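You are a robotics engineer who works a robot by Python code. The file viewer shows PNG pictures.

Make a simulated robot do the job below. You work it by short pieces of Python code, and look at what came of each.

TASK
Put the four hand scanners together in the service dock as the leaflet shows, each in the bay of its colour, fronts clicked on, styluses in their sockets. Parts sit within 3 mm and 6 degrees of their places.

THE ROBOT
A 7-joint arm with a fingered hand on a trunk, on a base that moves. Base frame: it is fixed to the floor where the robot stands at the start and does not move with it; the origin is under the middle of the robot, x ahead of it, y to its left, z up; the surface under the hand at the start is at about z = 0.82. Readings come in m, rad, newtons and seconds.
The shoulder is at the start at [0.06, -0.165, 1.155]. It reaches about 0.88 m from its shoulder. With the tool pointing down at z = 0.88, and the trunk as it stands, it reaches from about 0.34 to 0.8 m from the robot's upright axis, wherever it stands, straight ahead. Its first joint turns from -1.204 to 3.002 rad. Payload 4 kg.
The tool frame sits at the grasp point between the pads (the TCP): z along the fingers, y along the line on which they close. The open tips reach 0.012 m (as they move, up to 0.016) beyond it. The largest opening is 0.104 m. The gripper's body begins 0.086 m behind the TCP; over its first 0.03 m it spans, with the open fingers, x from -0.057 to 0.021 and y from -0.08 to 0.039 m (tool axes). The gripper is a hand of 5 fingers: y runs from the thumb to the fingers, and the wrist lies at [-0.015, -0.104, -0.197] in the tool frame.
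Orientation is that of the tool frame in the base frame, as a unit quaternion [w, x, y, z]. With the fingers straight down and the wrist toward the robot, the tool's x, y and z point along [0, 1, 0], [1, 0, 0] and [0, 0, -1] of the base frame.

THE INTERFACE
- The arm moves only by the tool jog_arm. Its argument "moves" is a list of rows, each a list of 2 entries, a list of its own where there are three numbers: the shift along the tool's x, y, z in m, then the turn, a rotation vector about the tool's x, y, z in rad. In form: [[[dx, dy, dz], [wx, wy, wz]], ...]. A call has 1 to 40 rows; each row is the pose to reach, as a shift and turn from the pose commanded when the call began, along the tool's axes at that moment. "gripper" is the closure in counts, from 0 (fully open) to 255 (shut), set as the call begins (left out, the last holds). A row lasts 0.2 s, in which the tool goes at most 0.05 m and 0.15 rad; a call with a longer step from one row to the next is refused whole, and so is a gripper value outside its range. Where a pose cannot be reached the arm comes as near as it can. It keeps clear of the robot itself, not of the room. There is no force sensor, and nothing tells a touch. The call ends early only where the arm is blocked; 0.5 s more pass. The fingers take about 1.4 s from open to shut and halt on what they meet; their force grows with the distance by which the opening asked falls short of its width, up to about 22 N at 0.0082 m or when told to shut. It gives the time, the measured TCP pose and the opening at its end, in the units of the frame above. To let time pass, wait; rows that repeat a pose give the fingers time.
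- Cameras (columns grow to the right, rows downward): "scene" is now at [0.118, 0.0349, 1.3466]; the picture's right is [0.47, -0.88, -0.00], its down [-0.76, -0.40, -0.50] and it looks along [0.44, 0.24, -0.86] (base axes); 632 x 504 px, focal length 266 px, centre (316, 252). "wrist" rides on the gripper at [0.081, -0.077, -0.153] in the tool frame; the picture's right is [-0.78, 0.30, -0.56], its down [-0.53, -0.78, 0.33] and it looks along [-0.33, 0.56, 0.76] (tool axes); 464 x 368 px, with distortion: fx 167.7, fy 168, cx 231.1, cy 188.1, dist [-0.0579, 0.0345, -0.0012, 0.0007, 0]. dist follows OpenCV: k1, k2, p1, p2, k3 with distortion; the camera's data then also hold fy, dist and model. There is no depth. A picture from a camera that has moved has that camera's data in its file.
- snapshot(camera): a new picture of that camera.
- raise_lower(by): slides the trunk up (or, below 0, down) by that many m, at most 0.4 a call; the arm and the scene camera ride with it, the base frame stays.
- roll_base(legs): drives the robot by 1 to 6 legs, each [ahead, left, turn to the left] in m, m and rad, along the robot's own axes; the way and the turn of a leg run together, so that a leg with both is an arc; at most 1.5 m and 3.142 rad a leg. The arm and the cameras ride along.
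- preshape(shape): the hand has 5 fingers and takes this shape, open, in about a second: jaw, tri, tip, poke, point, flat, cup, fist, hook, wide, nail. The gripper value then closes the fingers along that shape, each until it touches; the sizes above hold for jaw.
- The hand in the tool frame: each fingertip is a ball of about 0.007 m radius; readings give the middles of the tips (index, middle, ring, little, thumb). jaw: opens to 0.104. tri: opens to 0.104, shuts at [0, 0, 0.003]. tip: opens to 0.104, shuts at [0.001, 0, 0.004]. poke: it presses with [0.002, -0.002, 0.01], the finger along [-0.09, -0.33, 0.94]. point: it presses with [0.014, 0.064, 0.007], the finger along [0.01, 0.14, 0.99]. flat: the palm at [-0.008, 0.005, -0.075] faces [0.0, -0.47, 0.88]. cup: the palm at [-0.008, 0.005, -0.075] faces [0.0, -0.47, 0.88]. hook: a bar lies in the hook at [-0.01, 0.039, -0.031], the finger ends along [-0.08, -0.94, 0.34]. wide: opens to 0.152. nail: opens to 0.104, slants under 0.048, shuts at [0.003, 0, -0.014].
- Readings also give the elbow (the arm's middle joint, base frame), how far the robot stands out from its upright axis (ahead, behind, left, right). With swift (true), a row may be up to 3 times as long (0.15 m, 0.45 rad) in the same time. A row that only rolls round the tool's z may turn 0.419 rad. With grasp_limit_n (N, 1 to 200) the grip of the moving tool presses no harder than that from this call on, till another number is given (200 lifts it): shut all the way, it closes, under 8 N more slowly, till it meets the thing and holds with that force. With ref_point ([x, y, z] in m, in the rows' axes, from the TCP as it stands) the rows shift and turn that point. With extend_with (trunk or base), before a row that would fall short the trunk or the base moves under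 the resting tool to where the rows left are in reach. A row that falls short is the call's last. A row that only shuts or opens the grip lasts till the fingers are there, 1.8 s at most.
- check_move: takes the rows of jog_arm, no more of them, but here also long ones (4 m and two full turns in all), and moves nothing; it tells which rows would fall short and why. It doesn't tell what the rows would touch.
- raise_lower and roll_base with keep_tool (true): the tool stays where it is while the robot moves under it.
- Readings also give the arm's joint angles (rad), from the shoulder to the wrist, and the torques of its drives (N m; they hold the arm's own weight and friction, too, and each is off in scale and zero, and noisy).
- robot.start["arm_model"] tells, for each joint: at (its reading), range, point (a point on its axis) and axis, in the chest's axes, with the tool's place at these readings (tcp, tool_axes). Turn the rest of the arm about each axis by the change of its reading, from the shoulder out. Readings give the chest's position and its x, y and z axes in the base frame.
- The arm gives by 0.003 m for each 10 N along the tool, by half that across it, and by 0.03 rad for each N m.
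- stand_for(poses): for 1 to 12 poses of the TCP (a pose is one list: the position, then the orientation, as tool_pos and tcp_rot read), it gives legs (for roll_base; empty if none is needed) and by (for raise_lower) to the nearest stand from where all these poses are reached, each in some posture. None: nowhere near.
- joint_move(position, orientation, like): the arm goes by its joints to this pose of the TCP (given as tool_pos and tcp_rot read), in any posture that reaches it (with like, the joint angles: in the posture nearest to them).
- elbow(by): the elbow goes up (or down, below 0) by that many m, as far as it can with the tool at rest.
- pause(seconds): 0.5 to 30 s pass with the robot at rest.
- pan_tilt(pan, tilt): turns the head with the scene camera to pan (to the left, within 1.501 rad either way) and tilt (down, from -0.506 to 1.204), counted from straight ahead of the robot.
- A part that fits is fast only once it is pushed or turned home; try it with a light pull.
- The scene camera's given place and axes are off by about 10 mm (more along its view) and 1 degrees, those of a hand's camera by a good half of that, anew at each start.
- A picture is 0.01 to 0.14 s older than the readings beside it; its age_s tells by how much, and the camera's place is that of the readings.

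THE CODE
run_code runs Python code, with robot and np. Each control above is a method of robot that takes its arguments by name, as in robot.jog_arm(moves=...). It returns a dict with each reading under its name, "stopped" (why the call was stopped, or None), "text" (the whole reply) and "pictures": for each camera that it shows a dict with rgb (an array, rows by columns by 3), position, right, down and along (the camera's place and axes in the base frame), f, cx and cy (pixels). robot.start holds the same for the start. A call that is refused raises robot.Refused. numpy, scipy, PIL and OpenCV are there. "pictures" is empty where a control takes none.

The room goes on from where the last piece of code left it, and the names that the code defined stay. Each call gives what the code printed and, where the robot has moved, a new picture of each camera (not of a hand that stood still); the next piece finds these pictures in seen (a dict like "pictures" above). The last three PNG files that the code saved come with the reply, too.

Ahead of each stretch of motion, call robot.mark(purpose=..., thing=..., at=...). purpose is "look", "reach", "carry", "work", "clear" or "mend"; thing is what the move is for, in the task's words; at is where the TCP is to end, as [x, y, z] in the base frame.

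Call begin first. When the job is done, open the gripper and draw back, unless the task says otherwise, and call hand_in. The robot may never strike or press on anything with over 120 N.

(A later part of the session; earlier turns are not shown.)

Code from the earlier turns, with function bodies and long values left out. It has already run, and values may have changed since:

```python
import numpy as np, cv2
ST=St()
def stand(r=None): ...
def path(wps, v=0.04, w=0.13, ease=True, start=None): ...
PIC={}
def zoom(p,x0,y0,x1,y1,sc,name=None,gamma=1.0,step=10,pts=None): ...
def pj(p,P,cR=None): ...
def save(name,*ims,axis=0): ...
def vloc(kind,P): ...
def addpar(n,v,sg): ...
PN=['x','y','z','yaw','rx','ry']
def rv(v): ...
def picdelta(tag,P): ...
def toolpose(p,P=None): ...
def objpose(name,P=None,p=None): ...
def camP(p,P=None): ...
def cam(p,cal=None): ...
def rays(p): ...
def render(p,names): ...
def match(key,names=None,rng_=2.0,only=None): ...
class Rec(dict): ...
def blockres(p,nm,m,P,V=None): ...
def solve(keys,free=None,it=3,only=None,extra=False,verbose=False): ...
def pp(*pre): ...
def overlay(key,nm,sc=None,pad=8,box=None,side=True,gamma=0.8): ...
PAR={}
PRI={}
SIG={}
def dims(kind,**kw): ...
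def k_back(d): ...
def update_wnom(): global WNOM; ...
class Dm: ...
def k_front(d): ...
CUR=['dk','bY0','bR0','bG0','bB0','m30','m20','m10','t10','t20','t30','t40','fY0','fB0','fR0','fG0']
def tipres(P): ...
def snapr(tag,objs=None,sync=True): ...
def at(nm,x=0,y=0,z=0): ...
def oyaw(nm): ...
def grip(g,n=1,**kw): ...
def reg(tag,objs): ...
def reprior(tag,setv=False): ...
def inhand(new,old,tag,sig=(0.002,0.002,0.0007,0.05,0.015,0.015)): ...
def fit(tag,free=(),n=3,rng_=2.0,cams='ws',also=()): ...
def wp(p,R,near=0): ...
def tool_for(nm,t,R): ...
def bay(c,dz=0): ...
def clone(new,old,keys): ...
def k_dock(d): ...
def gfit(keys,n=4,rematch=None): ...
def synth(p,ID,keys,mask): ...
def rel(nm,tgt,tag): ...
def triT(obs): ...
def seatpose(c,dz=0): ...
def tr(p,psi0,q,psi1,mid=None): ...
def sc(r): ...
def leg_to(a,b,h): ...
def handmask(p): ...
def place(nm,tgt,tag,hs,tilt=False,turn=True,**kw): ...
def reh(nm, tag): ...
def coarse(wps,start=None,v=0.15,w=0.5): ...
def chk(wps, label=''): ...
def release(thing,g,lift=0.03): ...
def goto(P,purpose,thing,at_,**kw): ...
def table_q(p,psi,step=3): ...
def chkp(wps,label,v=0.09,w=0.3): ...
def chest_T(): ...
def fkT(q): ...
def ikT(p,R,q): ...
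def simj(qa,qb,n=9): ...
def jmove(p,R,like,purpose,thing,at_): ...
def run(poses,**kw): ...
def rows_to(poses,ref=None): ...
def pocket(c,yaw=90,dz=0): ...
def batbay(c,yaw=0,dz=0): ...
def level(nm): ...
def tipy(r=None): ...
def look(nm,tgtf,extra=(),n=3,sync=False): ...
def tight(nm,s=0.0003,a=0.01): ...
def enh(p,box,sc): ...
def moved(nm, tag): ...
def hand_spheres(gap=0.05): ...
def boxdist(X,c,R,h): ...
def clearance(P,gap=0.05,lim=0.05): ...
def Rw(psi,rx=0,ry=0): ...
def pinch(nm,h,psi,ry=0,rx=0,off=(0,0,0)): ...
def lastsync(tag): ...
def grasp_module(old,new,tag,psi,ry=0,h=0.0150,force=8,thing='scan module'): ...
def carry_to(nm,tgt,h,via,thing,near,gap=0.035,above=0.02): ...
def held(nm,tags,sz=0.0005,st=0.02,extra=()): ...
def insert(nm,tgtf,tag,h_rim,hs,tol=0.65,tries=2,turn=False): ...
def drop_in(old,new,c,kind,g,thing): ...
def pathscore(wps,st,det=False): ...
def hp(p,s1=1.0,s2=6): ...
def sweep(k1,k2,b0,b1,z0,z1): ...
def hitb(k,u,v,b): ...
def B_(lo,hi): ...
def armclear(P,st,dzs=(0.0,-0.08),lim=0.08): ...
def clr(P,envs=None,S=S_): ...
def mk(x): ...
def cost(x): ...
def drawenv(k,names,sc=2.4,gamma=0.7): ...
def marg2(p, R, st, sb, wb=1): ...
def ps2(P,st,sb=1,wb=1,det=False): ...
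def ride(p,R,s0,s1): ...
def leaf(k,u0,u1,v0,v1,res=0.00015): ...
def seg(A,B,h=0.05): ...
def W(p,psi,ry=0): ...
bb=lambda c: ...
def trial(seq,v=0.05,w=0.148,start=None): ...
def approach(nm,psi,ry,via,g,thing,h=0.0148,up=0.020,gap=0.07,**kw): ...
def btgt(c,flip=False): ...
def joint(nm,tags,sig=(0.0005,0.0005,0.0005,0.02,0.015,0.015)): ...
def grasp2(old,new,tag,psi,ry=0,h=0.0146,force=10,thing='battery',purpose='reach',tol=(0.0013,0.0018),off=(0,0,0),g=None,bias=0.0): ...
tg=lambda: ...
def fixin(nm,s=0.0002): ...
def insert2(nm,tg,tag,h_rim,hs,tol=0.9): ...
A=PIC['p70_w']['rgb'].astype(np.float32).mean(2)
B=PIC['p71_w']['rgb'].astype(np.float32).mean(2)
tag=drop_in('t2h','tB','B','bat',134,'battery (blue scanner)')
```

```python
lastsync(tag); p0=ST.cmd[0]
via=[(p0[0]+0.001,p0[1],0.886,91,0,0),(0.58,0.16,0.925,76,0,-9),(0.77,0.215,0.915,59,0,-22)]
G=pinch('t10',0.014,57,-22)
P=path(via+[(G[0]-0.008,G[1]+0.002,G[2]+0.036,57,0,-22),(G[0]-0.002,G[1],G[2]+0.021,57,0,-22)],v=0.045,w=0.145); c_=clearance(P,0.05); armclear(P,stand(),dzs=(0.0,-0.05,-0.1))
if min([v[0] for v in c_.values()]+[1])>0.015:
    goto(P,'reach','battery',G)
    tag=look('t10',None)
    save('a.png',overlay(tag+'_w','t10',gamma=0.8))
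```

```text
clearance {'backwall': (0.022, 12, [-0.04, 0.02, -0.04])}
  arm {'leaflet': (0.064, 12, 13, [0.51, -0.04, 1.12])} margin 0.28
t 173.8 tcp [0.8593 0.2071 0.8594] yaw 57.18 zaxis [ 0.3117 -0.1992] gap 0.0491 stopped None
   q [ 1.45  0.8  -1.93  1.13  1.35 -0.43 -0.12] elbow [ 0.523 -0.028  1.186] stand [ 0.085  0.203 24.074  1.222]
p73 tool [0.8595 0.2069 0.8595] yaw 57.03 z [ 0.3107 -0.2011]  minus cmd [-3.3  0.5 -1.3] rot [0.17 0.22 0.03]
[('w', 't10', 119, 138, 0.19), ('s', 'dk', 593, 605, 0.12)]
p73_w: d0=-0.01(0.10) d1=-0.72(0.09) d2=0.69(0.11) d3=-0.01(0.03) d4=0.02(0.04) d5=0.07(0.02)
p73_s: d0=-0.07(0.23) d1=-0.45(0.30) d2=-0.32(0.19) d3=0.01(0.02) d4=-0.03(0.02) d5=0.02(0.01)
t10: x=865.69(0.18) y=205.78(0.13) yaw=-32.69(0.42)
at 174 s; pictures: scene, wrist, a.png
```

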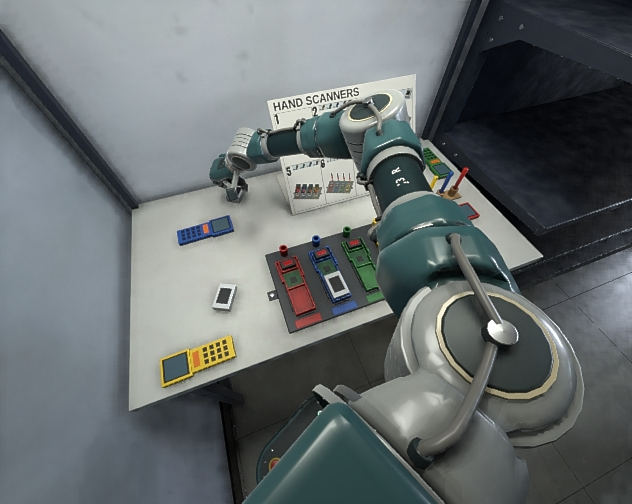

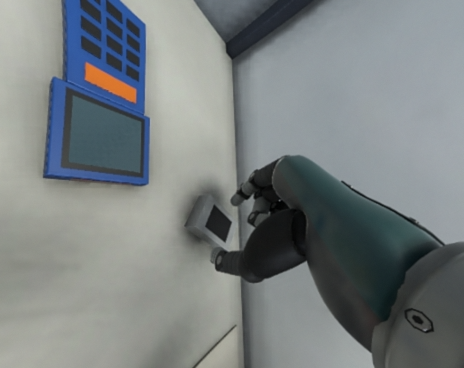

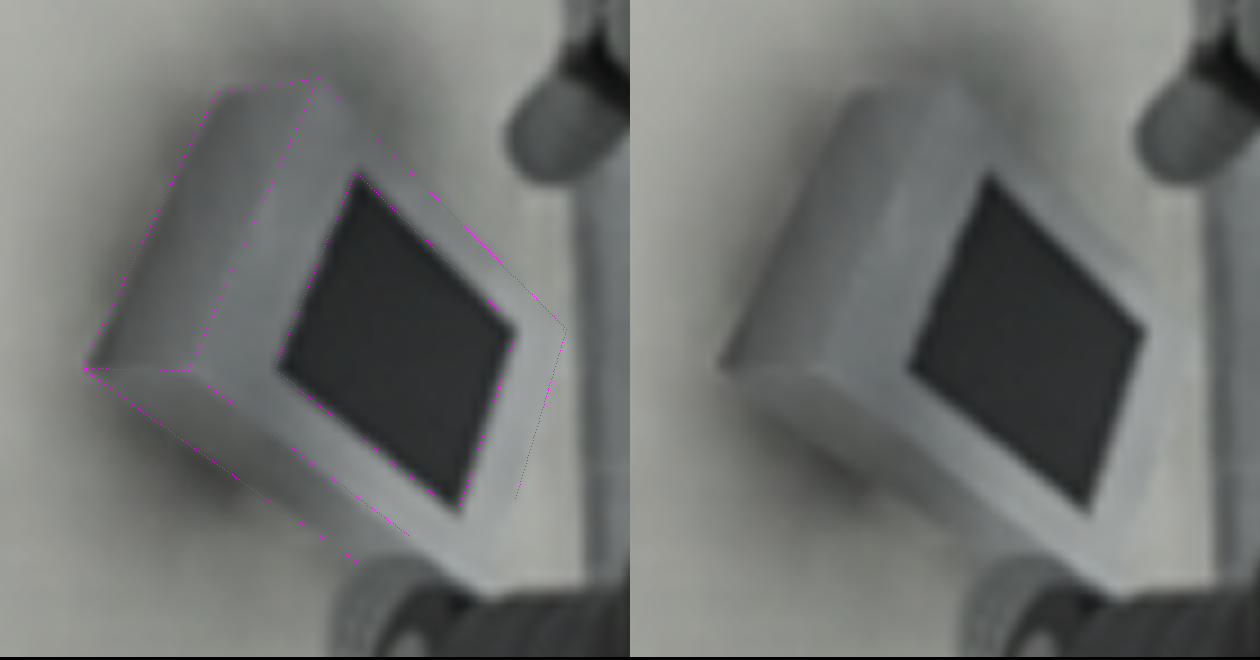

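```python
tag=grasp2('t10','t1h',tag,57.2,-22,h=0.0143,g=121,tol=(0.0013,0.0023),bias=0.0005)
save('a.png',overlay(tag+'_w',[o for o in CUR if o[:2]=='t1'][0],gamma=0.8))
```

```text
t 175.3 tcp [0.8666 0.207  0.841 ] yaw 57.17 zaxis [ 0.3168 -0.2021] gap 0.0538 stopped None
   q [ 1.41  0.76 -1.92  1.06  1.38 -0.39 -0.17] elbow [ 0.528 -0.017  1.173] stand [ 0.085  0.204 24.074  1.222]
p74 tool [0.8665 0.2074 0.8407] yaw 57.06 z [ 0.3162 -0.2043]  minus cmd [1.9 0.9 0. ] rot [-0.04 -0.11 -0.14]
[('w', 't10', 92, 135, 0.13), ('s', 'dk', 561, 577, 0.12)]
p74_w: d0=0.06(0.08) d1=-2.12(0.07) d2=0.58(0.09) d3=-0.00(0.03) d4=0.03(0.04) d5=0.08(0.02)
p74_s: d0=-0.15(0.23) d1=-0.41(0.31) d2=-0.21(0.20) d3=0.00(0.03) d4=-0.02(0.02) d5=0.01(0.01)
t10: x=865.60(0.18) y=205.84(0.13) yaw=-32.60(0.32)
   off the grasp point [ 2.  -0.9  0.7]
t 176.8 tcp [0.8667 0.2067 0.841 ] yaw 57.19 zaxis [ 0.3178 -0.2004] gap 0.0351 stopped None
   q [ 1.41  0.76 -1.92  1.06  1.38 -0.39 -0.17] elbow [ 0.524 -0.02   1.17 ] stand [ 0.085  0.203 24.066  1.222]
   tips [[0.0011, 0.0234, 0.0039], [-0.0083, -0.003, -0.0519], [-0.0252, -0.0071, -0.0594], [-0.0359, -0.0069, -0.0665], [-0.0004, -0.0271, 0.0022]]
p75 tool [0.8666 0.2071 0.8407] yaw 57.04 z [ 0.3162 -0.2044]  minus cmd [1.9 0.7 0. ] rot [-0.04 -0.11 -0.16]
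[('w', 't10', 69, 94, 0.1), ('s', 'dk', 567, 583, 0.12)]
p75_w: d0=0.07(0.08) d1=-2.23(0.07) d2=0.53(0.10) d3=-0.00(0.03) d4=0.02(0.04) d5=0.07(0.02)
p75_s: d0=-0.05(0.23) d1=-0.33(0.31) d2=-0.27(0.20) d3=0.00(0.03) d4=-0.03(0.02) d5=0.02(0.01)
t10: x=864.72(0.19) y=204.97(0.15) yaw=-31.80(0.41)
t1h: x=8.05(0.00) y=1.33(0.00) z=-16.12(0.00) yaw=-178.83(0.00) rx=0.04(0.00) ry=-22.10(0.00)
tipy 0.0018499999999999992
at 177 s; pictures: scene, wrist, a.png
```

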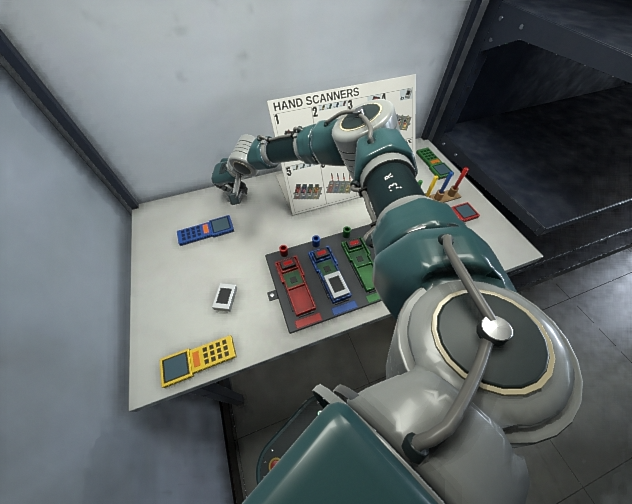

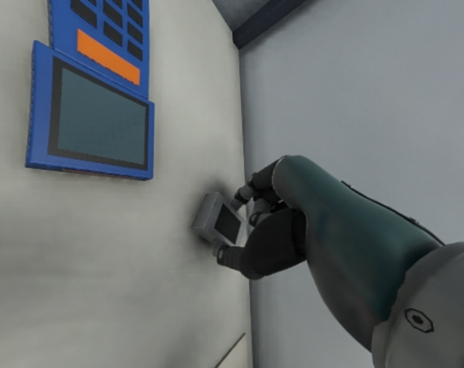

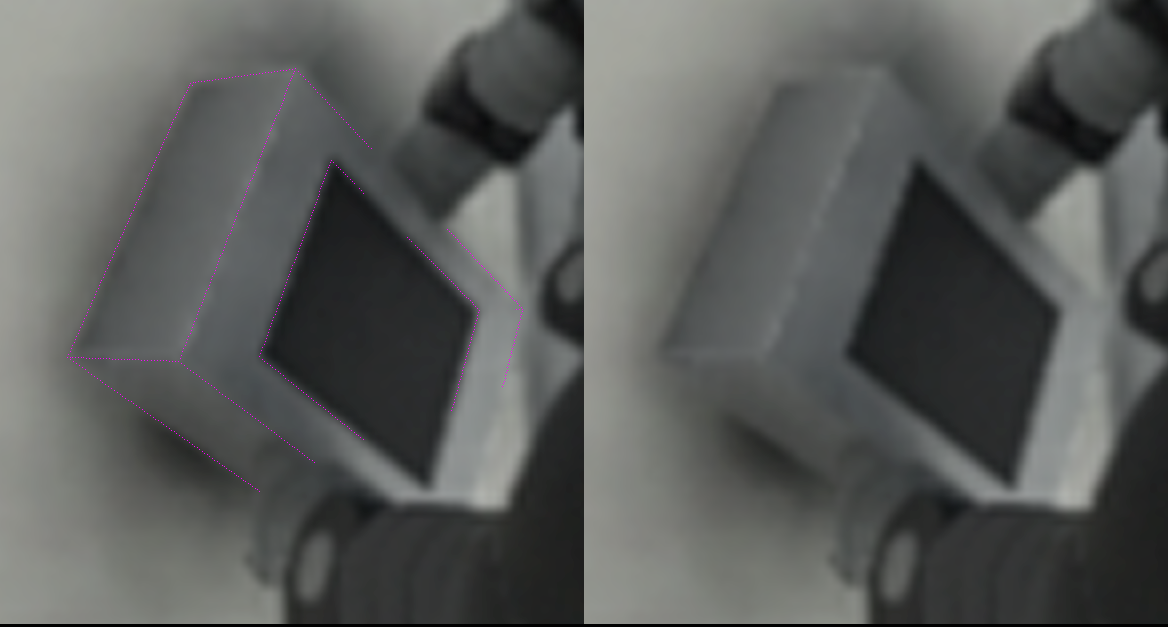

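```python
tg=lambda:btgt('G',False)
carry_to('t1h',tg(),0.021,[(0.860,0.208,0.864,57,0,-22),(0.76,0.205,0.91,60,0,-22),(0.58,0.09,0.922,77,0,-22)],'battery',near=90,gap=0.04,above=0.018)
fixin('t1h',0.0008); SIG['t1h.ry']=0.05; SIG['t1h.yaw']=0.02
tag,d,e=look('t1h',tg)
save('a.png',overlay(tag+'_w','t1h',gamma=0.7,pad=14,sc=7))
def slip(k0,k1,nm):
    # label-corner shifts (px) between two wrist pictures of a held part
    A=PIC[k0+'_w']['rgb'].astype(np.float32).mean(2); B=PIC[k1+'_w']['rgb'].astype(np.float32).mean(2); t,R=objpose(nm,PAR,PIC[k1+'_w']); out=[]
    l,w_,H=PAR['bat.l']/2,PAR['bat.w']/2,PAR['bat.H']
    for sx in(-1,1):
        for sy in(-1,1):
            u,v=pj(PIC[k1+'_w'],(t+R@[sx*l,sy*w_,H])[None])[0].round().astype(int)
            a=cv2.resize(A[v-3:v+4,u-3:u+4],None,fx=10,fy=10,interpolation=cv2.INTER_CUBIC); b=cv2.resize(B[v-5:v+6,u-5:u+6],None,fx=10,fy=10,interpolation=cv2.INTER_CUBIC)
            r_=cv2.matchTemplate(b,a,cv2.TM_CCOEFF_NORMED); out.append((((np.array(cv2.minMaxLoc(r_)[3])-20)/10).tolist(),round(float(r_.max()),2)))
    print('slip',out)
slip('p75',tag,'t1h')
```

```text
[  0.4564  -0.0457   0.8747  87.5251  -0.0359 -22.1048]
clearance {'backwall': (0.023, 0, [-0.04, 0.02, -0.04])}
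15 rows
t 181.1 tcp [ 0.4584 -0.0443  0.8756] yaw 87.52 zaxis [ 0.3756 -0.0171] gap 0.0341 stopped None
   q [ 1.63  2.29 -2.15  2.22  1.88 -0.66 -1.66] elbow [ 0.119 -0.252  1.196] stand [ 0.081  0.201 24.074  1.218]
p76 tool [ 0.458  -0.044   0.8755] yaw 87.40 z [ 0.3751 -0.0187]  minus cmd [1.6 1.7 0.8] rot [-0.13  0.05 -0.13]
[('w', 'dk', 906, 1162, 0.27), ('w', 't1h', 70, 100, 0.14), ('s', 'dk', 729, 738, 0.13), ('s', 't1h', 16, 16, 0.3)]
p76_w: d0=0.14(0.06) d1=-0.88(0.06) d2=-0.48(0.09) d3=-0.03(0.01) d4=-0.02(0.02) d5=0.12(0.01)
p76_s: d0=-0.10(0.21) d1=-0.80(0.18) d2=-0.22(0.19) d3=0.05(0.01) d4=-0.01(0.02) d5=0.02(0.01)
t1h: x=7.22(0.29) y=1.51(0.29) z=-16.06(0.55) yaw=-180.04(0.36) rx=0.29(0.41) ry=-20.51(0.72)
  t1h vs place: d(mm) [ 2.11  0.89 21.59] rot xyz(deg) [-0.43 -1.56 -1.27]
slip [([0.1, -0.1], 0.97), ([0.0, 0.8], 0.98), ([0.1, 0.0], 0.99), ([0.3, 0.7], 0.98)]
at 181 s; pictures: scene, wrist, a.png
```

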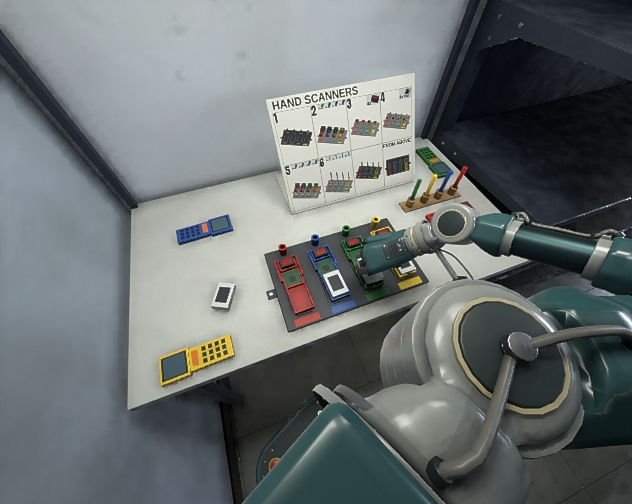

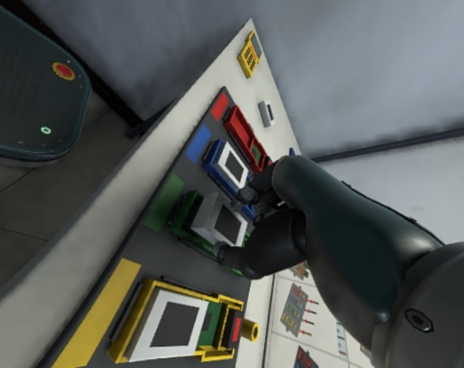

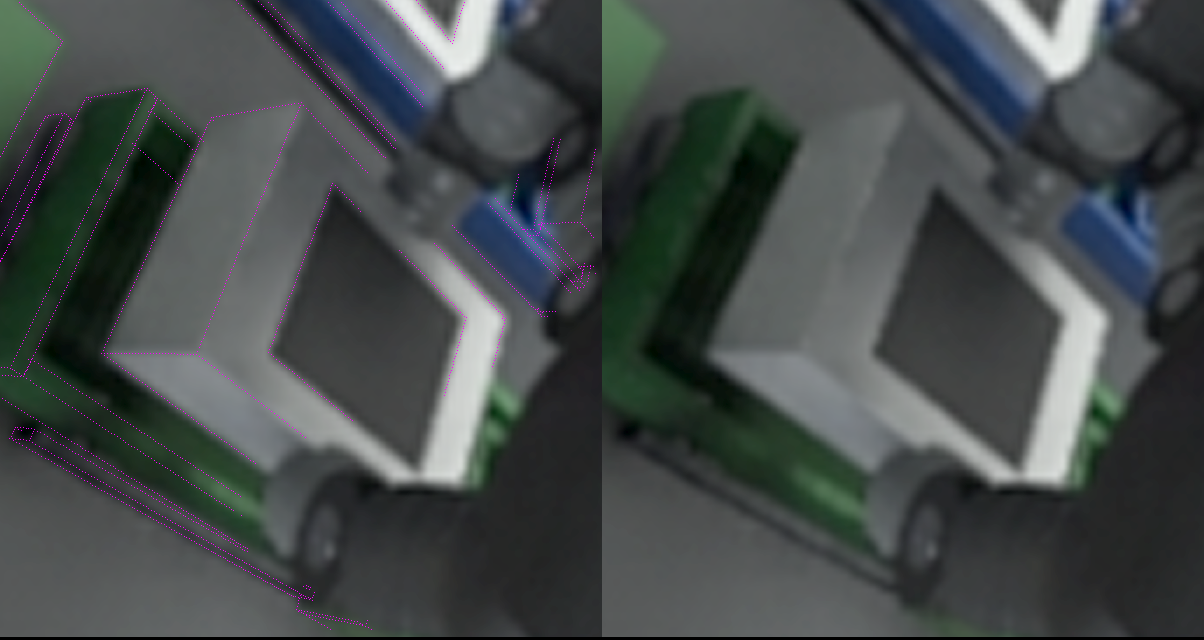

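```python
t_prev=tag
tag,d,e=insert2('t1h',tg,tag,0.0142,[0.0115,0.009,0.0066])
slip(t_prev,tag,'t1h')
save('a.png',overlay(tag+'_w','t1h',gamma=0.7,pad=14,sc=7))
```

```text
t1h vs place: d(mm) [ 2.11  0.89 21.59] rot xyz(deg) [-0.43 -1.56 -1.27]
t 181.8 tcp [ 0.4561 -0.0457  0.8683] yaw 88.73 zaxis [ 0.3769 -0.0093] gap 0.0344 stopped None
   q [ 1.64  2.28 -2.17  2.2   1.9  -0.67 -1.71] elbow [ 0.117 -0.251  1.191] stand [ 0.081  0.201 24.07   1.218]
p77 tool [ 0.4561 -0.0456  0.8679] yaw 88.79 z [ 0.3764 -0.0086]  minus cmd [ 0.4 -0.2  0.4] rot [ 0.09 -0.04  0.01]
[('w', 'dk', 969, 1143, 0.26), ('w', 't1h', 66, 96, 0.13), ('s', 'dk', 735, 746, 0.13), ('s', 't1h', 7, 10, 0.08)]
p77_w: d0=0.56(0.05) d1=0.57(0.06) d2=0.72(0.09) d3=0.01(0.01) d4=-0.02(0.02) d5=0.04(0.01)
p77_s: d0=0.00(0.21) d1=-0.83(0.18) d2=-0.30(0.19) d3=0.04(0.01) d4=-0.01(0.02) d5=0.01(0.01)
t1h: x=7.11(0.15) y=1.62(0.15) z=-16.05(0.19) yaw=-180.02(0.29) rx=0.17(0.38) ry=-20.59(0.36)
  t1h vs place: d(mm) [ 1.06  0.41 14.95] rot xyz(deg) [-0.19 -1.55  0.1 ]
t 182.6 tcp [ 0.4553 -0.0449  0.8587] yaw 88.73 zaxis [ 0.3769 -0.0093] gap 0.0344 stopped None
   q [ 1.65  2.28 -2.21  2.19  1.89 -0.65 -1.72] elbow [ 0.123 -0.253  1.19 ] stand [ 0.081  0.201 24.074  1.218]
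p78 tool [ 0.4549 -0.045   0.8587] yaw 88.69 z [ 0.3754 -0.0091]  minus cmd [-0.6  0.4 -1.1] rot [ 0.01  0.07 -0.15]
[('w', 'dk', 895, 1130, 0.21), ('w', 't1h', 55, 83, 0.23), ('s', 'dk', 730, 739, 0.13)]
p78_w: d0=0.52(0.06) d1=0.45(0.06) d2=0.99(0.10) d3=-0.05(0.01) d4=-0.04(0.02) d5=0.07(0.01)
p78_s: d0=0.05(0.21) d1=-0.83(0.18) d2=-0.29(0.19) d3=0.04(0.01) d4=-0.01(0.02) d5=0.01(0.01)
t1h: x=7.06(0.32) y=1.56(0.28) z=-16.16(0.49) yaw=-180.01(0.39) rx=0.02(0.44) ry=-20.52(0.48)
  t1h vs place: d(mm) [-0.44  0.81  6.43] rot xyz(deg) [-0.1  -1.58  0.06]
slip [([0.0, 0.0], 1.0), ([0.0, 0.0], 1.0), ([0.2, 0.0], 1.0), ([0.0, 0.0], 1.0)]
at 183 s; pictures: scene, wrist, a.png
```

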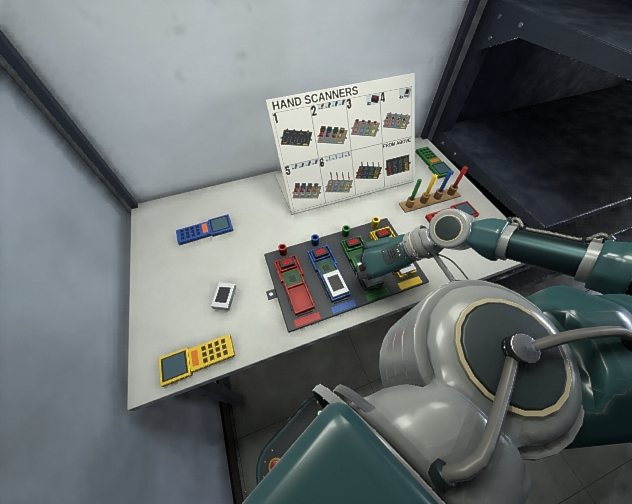

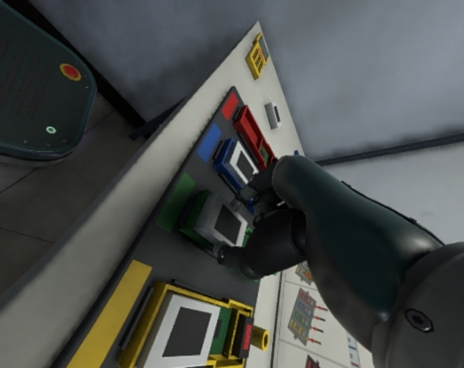

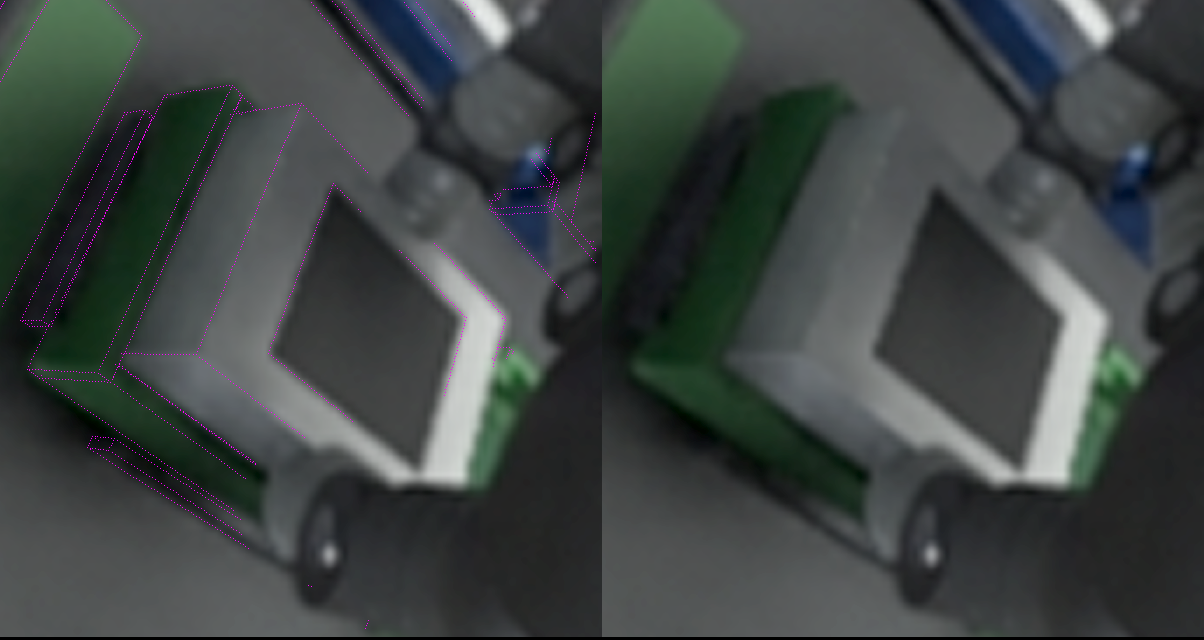

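```python
tag=drop_in('t1h','tG','G','bat',134,'battery (green scanner)')
save('a.png',overlay(tag+'_w','tG',gamma=0.7,pad=14,sc=7))
if PAR['tG.z']<0.003:
    lastsync(tag); p0=ST.cmd[0]
    tag=approach('t30',63.5,0,[(p0[0]-0.001,p0[1],0.884,88.5,0,-21),(0.50,0.10,0.912,78,0,-9)],134,'battery',h=0.0143,up=0.022,gap=0.05)
    save('b.png',overlay(tag+'_w','t30',gamma=0.8))
```

```text
t 184.1 tcp [ 0.4556 -0.0451  0.8585] yaw 88.73 zaxis [ 0.3769 -0.0093] gap 0.0479 stopped None
   q [ 1.65  2.28 -2.21  2.19  1.89 -0.65 -1.72] elbow [ 0.124 -0.252  1.188] stand [ 0.08   0.201 24.074  1.218]
   tips [[-0.001, 0.0302, 0.0036], [-0.0093, -0.0039, -0.0476], [-0.0247, -0.0063, -0.0567], [-0.0365, -0.0082, -0.0645], [0.0004, -0.0332, 0.0032]]
p79 tool [ 0.4552 -0.0452  0.8585] yaw 88.69 z [ 0.3756 -0.0093]  minus cmd [-0.3  0.1 -1.3] rot [-0.01  0.07 -0.15]
[('w', 'dk', 933, 1091, 0.23), ('w', 'bG', 64, 94, 0.41), ('w', 'tG', 69, 96, 0.13), ('s', 'dk', 726, 735, 0.14), ('s', 'bG', 99, 111, 0.14), ('s', 'tG', 3, 4, 0.09)]
p79_w: d0=0.82(0.05) d1=0.36(0.06) d2=0.48(0.10) d3=-0.05(0.01) d4=0.01(0.02) d5=0.11(0.01)
p79_s: d0=0.10(0.21) d1=-0.88(0.18) d2=-0.34(0.19) d3=0.05(0.01) d4=-0.01(0.02) d5=0.01(0.01)
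bG: x=0.26(0.20) y=-45.14(0.11) yaw=-1.19(0.11)
tG: x=-40.46(0.56) y=-0.18(0.41) z=1.48(0.60) yaw=0.85(0.47)
clearance {}
11 rows
t 187.6 tcp [0.5264 0.2985 0.8615] yaw 63.60 zaxis [0. 0.] gap 0.0482 stopped None
   q [ 1.39  1.02 -1.91  2.15  0.72 -0.7   0.81] elbow [ 0.49  -0.1    1.175] stand [ 0.083  0.204 24.074  1.218]
p80 tool [0.5268 0.2981 0.8615] yaw 63.55 z [-0.0018 -0.0013]  minus cmd [-1.3 -2.2 -0.8] rot [-0.07  0.1   0.05]
[('w', 'dk', 372, 373, 0.19), ('w', 't30', 118, 140, 0.12), ('s', 'dk', 530, 564, 0.16)]
p80_w: d0=-1.56(0.11) d1=-0.39(0.10) d2=-0.13(0.06) d3=-0.02(0.03) d4=-0.06(0.03) d5=0.19(0.01)
p80_s: d0=0.01(0.25) d1=-0.42(0.30) d2=-0.37(0.18) d3=0.02(0.02) d4=-0.02(0.02) d5=0.00(0.01)
t30: x=528.00(0.11) y=300.58(0.10) yaw=-26.00(0.31)
grasp at [0.528  0.3006 0.8404] yaw -26.0 tipy 0.0014999999999999996
at 188 s; pictures: scene, wrist, a.png, b.png
```

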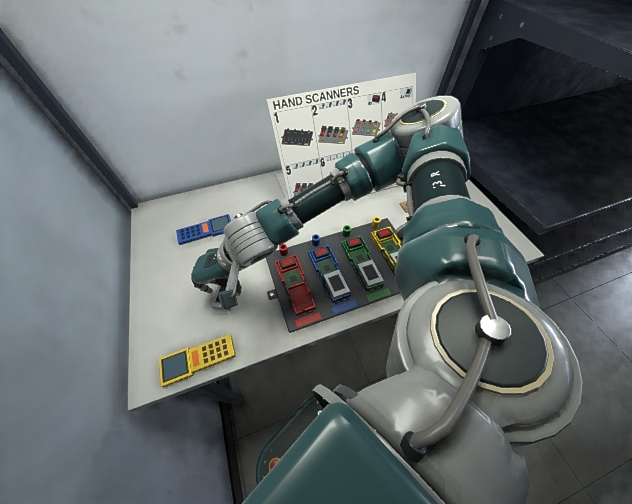

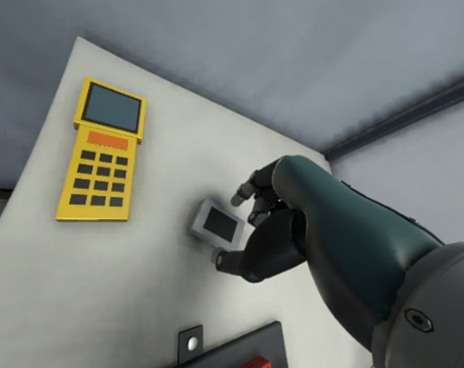

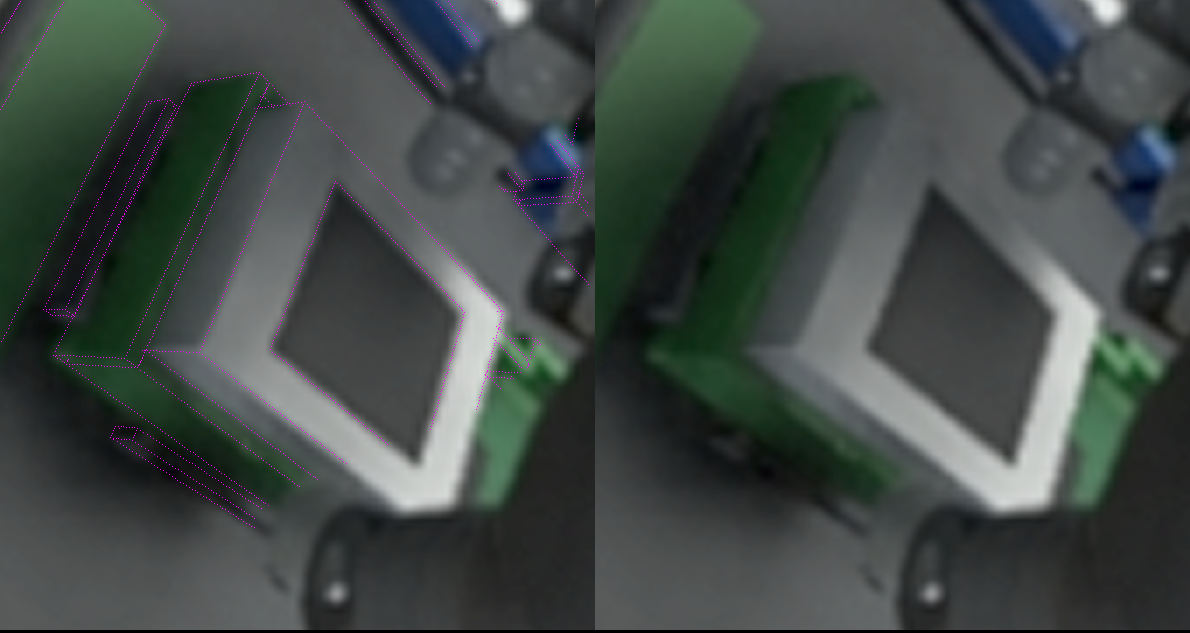

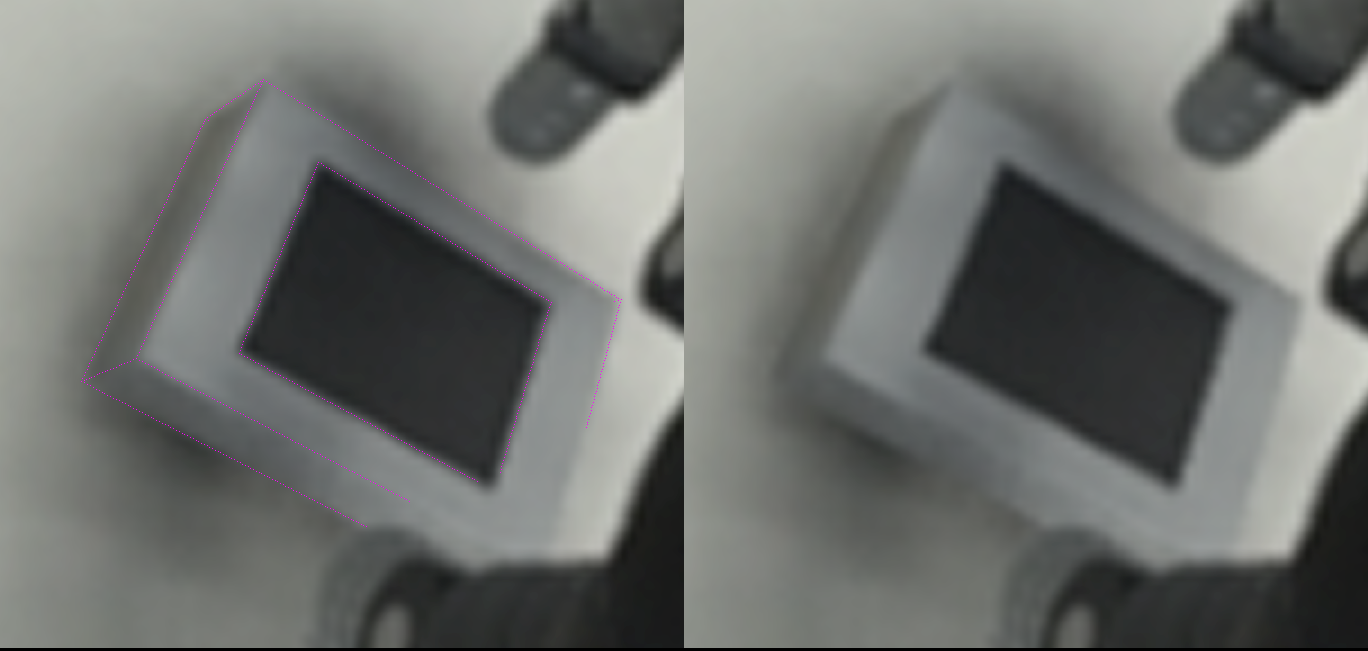

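```python
tag=grasp2('t30','t3h',tag,64,0,h=0.0141,g=121,tol=(0.0013,0.0022))
if 't3h' in CUR:
    t_prev=tag; p0=ST.cmd[0]
    tg=lambda:btgt('R',False)
    carry_to('t3h',tg(),0.021,[(p0[0]-0.002,p0[1]-0.003,0.868,65,0,0),(0.49,0.215,0.897,78,0,0)],'battery',near=90,gap=0.04,above=0.014)
    fixin('t3h',0.0006); SIG['t3h.ry']=0.04; SIG['t3h.yaw']=0.02
    tag,d,e=look('t3h',tg); slip(t_prev,tag,'t3h')
    save('a.png',overlay(tag+'_w','t3h',gamma=0.7,pad=14,sc=7))
```

```text
t 188.9 tcp [0.5278 0.3027 0.8425] yaw 63.60 zaxis [-0.0018  0.0009] gap 0.0539 stopped None
   q [ 1.34  0.99 -1.9   2.1   0.68 -0.68  0.83] elbow [ 0.492 -0.091  1.167] stand [ 0.083  0.204 24.074  1.218]
p81 tool [0.5278 0.3023 0.8423] yaw 63.60 z [-0.002  -0.0017]  minus cmd [-0.2  1.7  2.1] rot [-0.1   0.11 -0.4 ]
[('w', 'dk', 281, 286, 0.34), ('w', 't30', 88, 136, 0.12), ('s', 'dk', 477, 509, 0.14)]
p81_w: d0=0.87(0.10) d1=0.05(0.08) d2=-0.08(0.05) d3=0.03(0.02) d4=-0.00(0.03) d5=0.14(0.02)
p81_s: d0=0.03(0.24) d1=-0.37(0.30) d2=-0.37(0.18) d3=0.01(0.02) d4=-0.02(0.02) d5=0.01(0.01)
t30: x=527.89(0.12) y=300.51(0.11) yaw=-25.93(0.33)
   off the grasp point [0.8 1.4 1.8]
t 189.4 tcp [0.5285 0.302  0.8395] yaw 64.06 zaxis [0.0115 0.0056] gap 0.0539 stopped None
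   q [ 1.33  1.   -1.9   2.1   0.65 -0.67  0.82] elbow [ 0.489 -0.094  1.163] stand [ 0.083  0.204 24.074  1.218]
p82 tool [0.5286 0.3015 0.8386] yaw 64.08 z [0.0067 0.0039]  minus cmd [ 0.7  1.  -1.6] rot [ 0.22 -0.38  0.08]
[('w', 'dk', 279, 283, 0.25), ('w', 't30', 93, 134, 0.1), ('s', 'dk', 451, 486, 0.14)]
p82_w: d0=0.07(0.10) d1=-0.50(0.08) d2=1.18(0.05) d3=-0.05(0.02) d4=-0.04(0.03) d5=0.09(0.01)
p82_s: d0=0.04(0.24) d1=-0.26(0.30) d2=-0.36(0.18) d3=0.01(0.02) d4=-0.01(0.02) d5=0.01(0.01)
t30: x=527.88(0.12) y=300.54(0.11) yaw=-26.12(0.35)
   off the grasp point [ 0.8 -0.  -1.3]
t 190.9 tcp [0.5284 0.3021 0.8392] yaw 64.06 zaxis [0.0079 0.0073] gap 0.0354 stopped None
   q [ 1.33  1.   -1.9   2.1   0.65 -0.67  0.83] elbow [ 0.489 -0.094  1.163] stand [ 0.083  0.204 24.07   1.218]
   tips [[0.0002, 0.023, 0.0035], [-0.0087, -0.004, -0.0526], [-0.0258, -0.0068, -0.0598], [-0.0355, -0.0082, -0.0659], [0.0002, -0.0276, 0.0024]]
p83 tool [0.5284 0.3016 0.8383] yaw 64.08 z [0.0059 0.0039]  minus cmd [ 0.5  1.1 -1.8] rot [ 0.22 -0.34  0.08]
[('w', 'dk', 280, 286, 0.26), ('w', 't30', 80, 111, 0.12), ('s', 'dk', 469, 489, 0.15)]
p83_w: d0=-0.05(0.10) d1=-0.88(0.08) d2=0.80(0.05) d3=-0.03(0.02) d4=-0.03(0.03) d5=0.13(0.01)
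p83_s: d0=-0.02(0.24) d1=-0.42(0.30) d2=-0.31(0.18) d3=0.01(0.02) d4=-0.02(0.02) d5=0.01(0.01)
t30: x=526.92(0.13) y=299.24(0.12) yaw=-25.43(0.32)
t3h: x=0.95(0.00) y=1.64(0.00) z=-15.37(0.00) yaw=-179.64(0.00) rx=0.33(0.00) ry=-0.25(0.00)
tipy 0.0023
[ 0.4578  0.1332  0.8721 90.7978 -0.3322 -0.247 ]
clearance {}
7 rows
t 192.9 tcp [0.4572 0.1348 0.8746] yaw 90.52 zaxis [0.0032 0.0054] gap 0.0352 stopped None
   q [ 1.52  1.61 -2.09  2.3   1.6  -0.59 -0.68] elbow [ 0.343 -0.23   1.207] stand [ 0.082  0.202 24.082  1.218]
p84 tool [0.4563 0.1346 0.8736] yaw 90.52 z [0.0029 0.0047]  minus cmd [-1.6  1.3  1.5] rot [-0.07  0.08 -0.27]
[('w', 'dk', 842, 903, 0.17), ('w', 't3h', 82, 85, 0.09), ('s', 'dk', 327, 348, 0.15), ('s', 't3h', 30, 38, 0.14)]
p84_w: d0=0.12(0.07) d1=0.28(0.07) d2=0.24(0.08) d3=-0.07(0.02) d4=-0.13(0.02) d5=0.09(0.01)
p84_s: d0=0.27(0.21) d1=-0.55(0.23) d2=-0.70(0.18) d3=0.04(0.02) d4=-0.02(0.02) d5=0.02(0.01)
t3h: x=0.64(0.19) y=1.87(0.22) z=-15.24(0.36) yaw=-180.25(0.32) rx=0.25(0.40) ry=-0.16(0.48)
  t3h vs place: d(mm) [-2.03  1.19 21.84] rot xyz(deg) [-0.05 -0.15 -0.8 ]
slip [([0.0, 0.0], 0.99), ([-0.1, 0.2], 0.99), ([0.0, -0.1], 0.99), ([2.0, 1.4], 0.61)]
at 193 s; pictures: scene, wrist, a.png
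```

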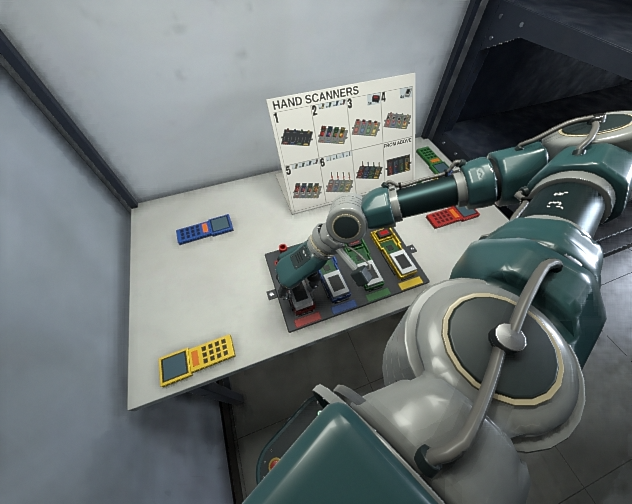

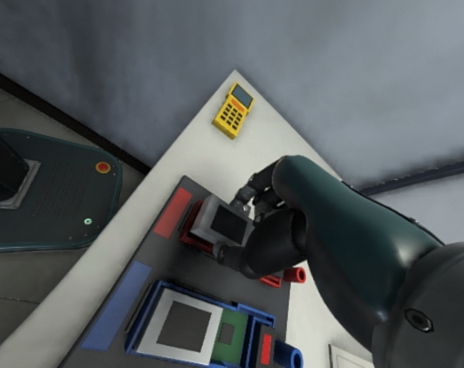

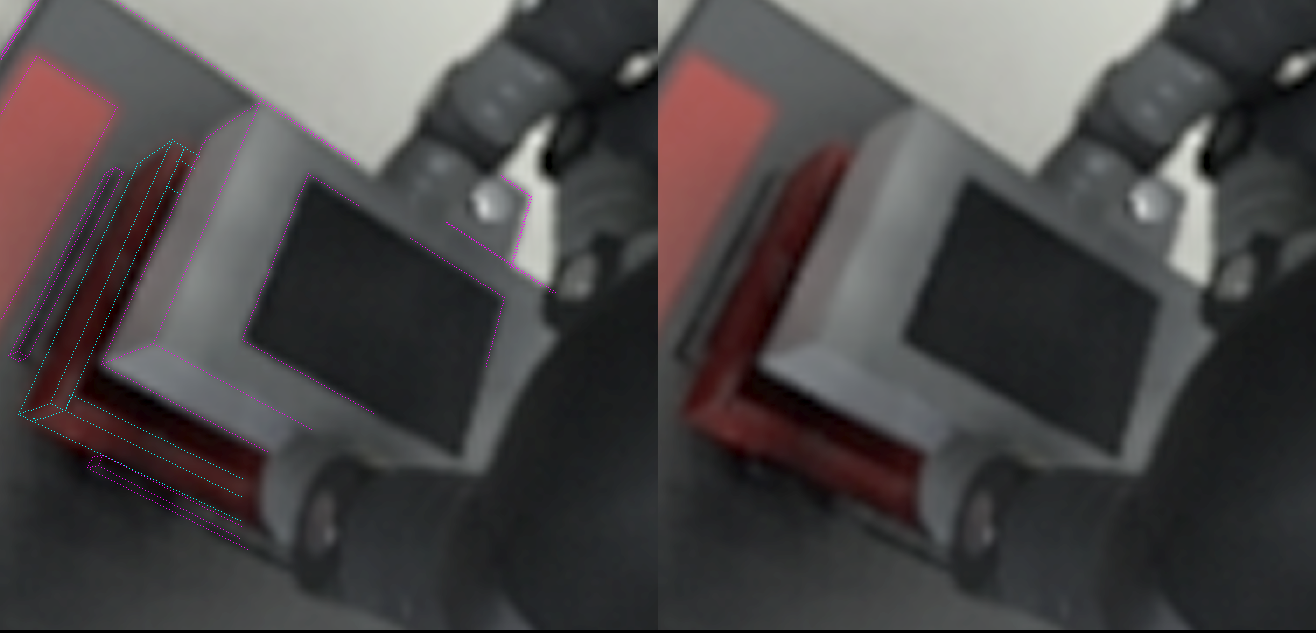

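```python
t_prev=tag
tag,d,e=insert2('t3h',tg,tag,0.0140,[0.0118,0.0098,0.0079])
slip(t_prev,tag,'t3h')
save('a.png',overlay(tag+'_w','t3h',gamma=0.7,pad=14,sc=7))
```

```text
t3h vs place: d(mm) [-2.03  1.19 21.84] rot xyz(deg) [-0.05 -0.15 -0.8 ]
t 193.6 tcp [0.4587 0.1336 0.8653] yaw 90.52 zaxis [0.0032 0.0054] gap 0.0352 stopped None
   q [ 1.51  1.6  -2.09  2.27  1.61 -0.56 -0.7 ] elbow [ 0.348 -0.228  1.207] stand [ 0.082  0.202 24.07   1.218]
p85 tool [0.4591 0.1332 0.8657] yaw 90.61 z [0.0037 0.0053]  minus cmd [ 1.6 -0.3  0.7] rot [0.1  0.09 0.  ]
[('w', 'dk', 847, 907, 0.18), ('w', 't3h', 65, 79, 0.09), ('s', 'dk', 332, 356, 0.14), ('s', 't3h', 29, 35, 0.09)]
p85_w: d0=-0.65(0.07) d1=-0.37(0.07) d2=-0.63(0.07) d3=-0.02(0.02) d4=-0.09(0.02) d5=-0.02(0.01)
p85_s: d0=-0.05(0.21) d1=-0.82(0.23) d2=-0.62(0.18) d3=0.05(0.02) d4=-0.03(0.02) d5=0.01(0.01)
t3h: x=0.54(0.13) y=1.92(0.14) z=-15.23(0.18) yaw=-180.11(0.29) rx=0.11(0.40) ry=0.01(0.36)
  t3h vs place: d(mm) [ 1.52 -1.09 14.4 ] rot xyz(deg) [ 0.17 -0.32 -0.67]
slip [([0.0, 0.0], 1.0), ([0.0, -0.1], 1.0), ([0.0, 0.0], 1.0), ([0.0, 0.0], 1.0)]
at 194 s; pictures: scene, wrist, a.png
```

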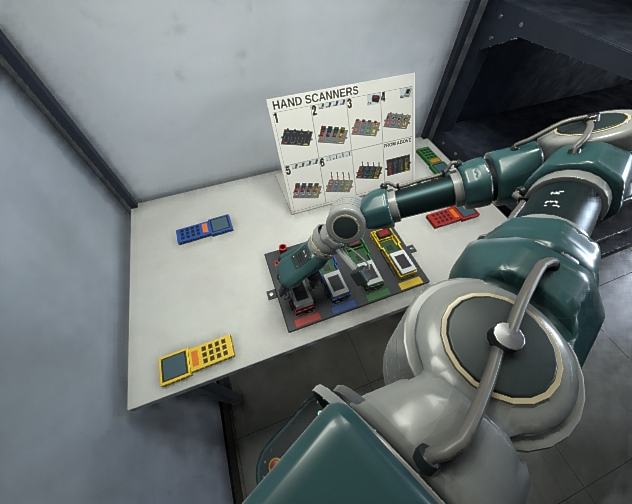

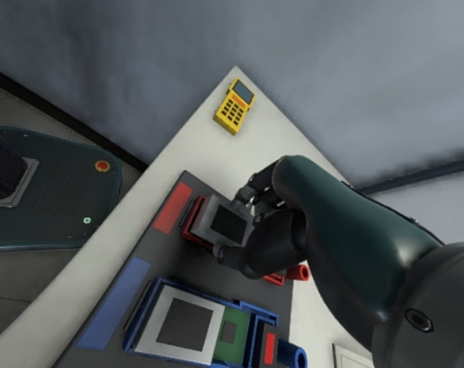

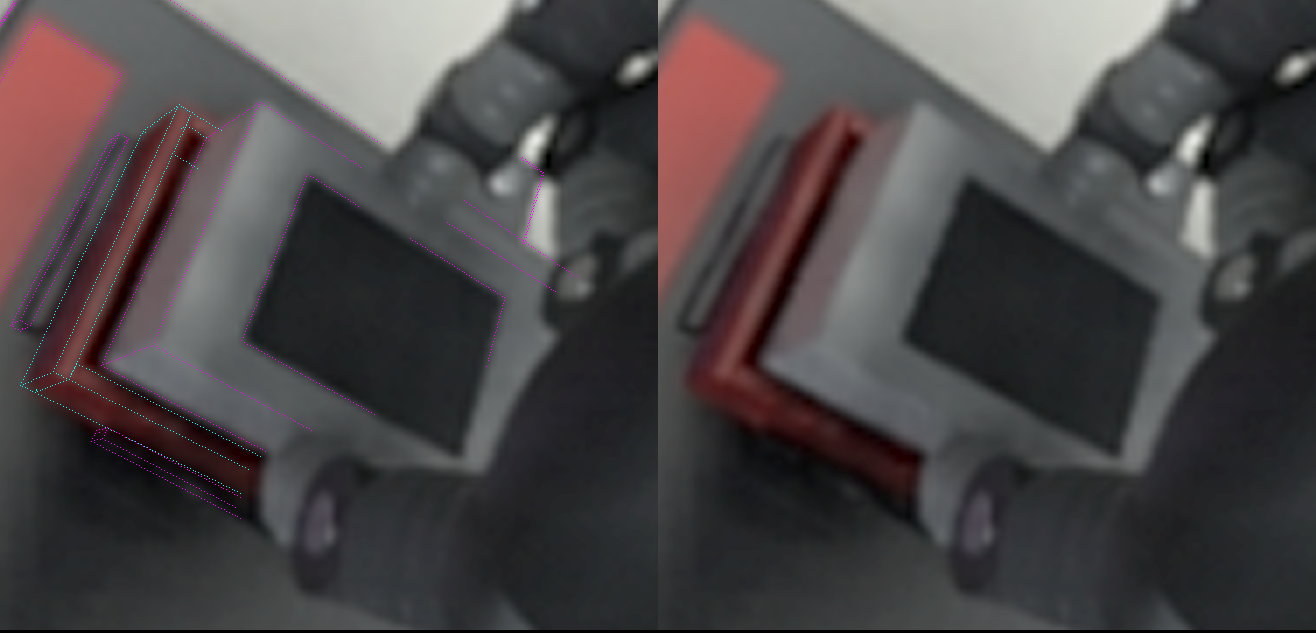

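```python
def place_g(nm,tgt,tag,hs,gain=0.65,turn=False,**kw):
    t,R=tgt; tc,Rc=objpose(nm,PAR,PIC[tag+'_w']); t2=t.copy(); t2[:2]=tc[:2]+gain*(t[:2]-tc[:2])
    return place(nm,(t2,R),tag,hs,turn=turn,**kw)
place_g('t3h',tg(),tag,[0.0132,0.0122],0.7); tag,d,e=look('t3h',tg)
if np.abs(d[:2]).max()<1.0:
    place_g('t3h',tg(),tag,[0.010,0.0079],0.6); fixin('t3h',0.0006); tag,d,e=look('t3h',tg)
slip(t_prev,tag,'t3h')
save('a.png',overlay(tag+'_w','t3h',gamma=0.7,pad=14,sc=7))
```

```text
t 194.4 tcp [0.4589 0.1342 0.8629] yaw 90.52 zaxis [0.0032 0.0054] gap 0.0352 stopped None
   q [ 1.5   1.59 -2.1   2.27  1.6  -0.56 -0.7 ] elbow [ 0.352 -0.229  1.206] stand [ 0.082  0.202 24.074  1.218]
p86 tool [0.4591 0.1339 0.8633] yaw 90.54 z [0.0051 0.0042]  minus cmd [1.2 0.7 0.1] rot [-0.05  0.01 -0.06]
[('w', 'dk', 830, 896, 0.17), ('w', 't3h', 68, 99, 0.09), ('s', 'dk', 321, 345, 0.14), ('s', 't3h', 31, 35, 0.11)]
p86_w: d0=-0.83(0.07) d1=-0.13(0.07) d2=-0.62(0.07) d3=0.04(0.02) d4=-0.05(0.02) d5=0.05(0.01)
p86_s: d0=-0.13(0.21) d1=-0.76(0.23) d2=-0.54(0.18) d3=0.04(0.02) d4=-0.03(0.02) d5=0.01(0.01)
t3h: x=0.46(0.13) y=1.73(0.14) z=-15.17(0.18) yaw=-180.23(0.27) rx=0.27(0.40) ry=0.42(0.35)
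  t3h vs place: d(mm) [ 1.13  0.12 12.19] rot xyz(deg) [ 0.   -0.76 -0.8 ]
slip [([0.0, 0.0], 1.0), ([0.0, 0.0], 1.0), ([0.0, 0.0], 1.0), ([0.0, 0.0], 1.0)]
at 194 s; pictures: scene, wrist, a.png
```

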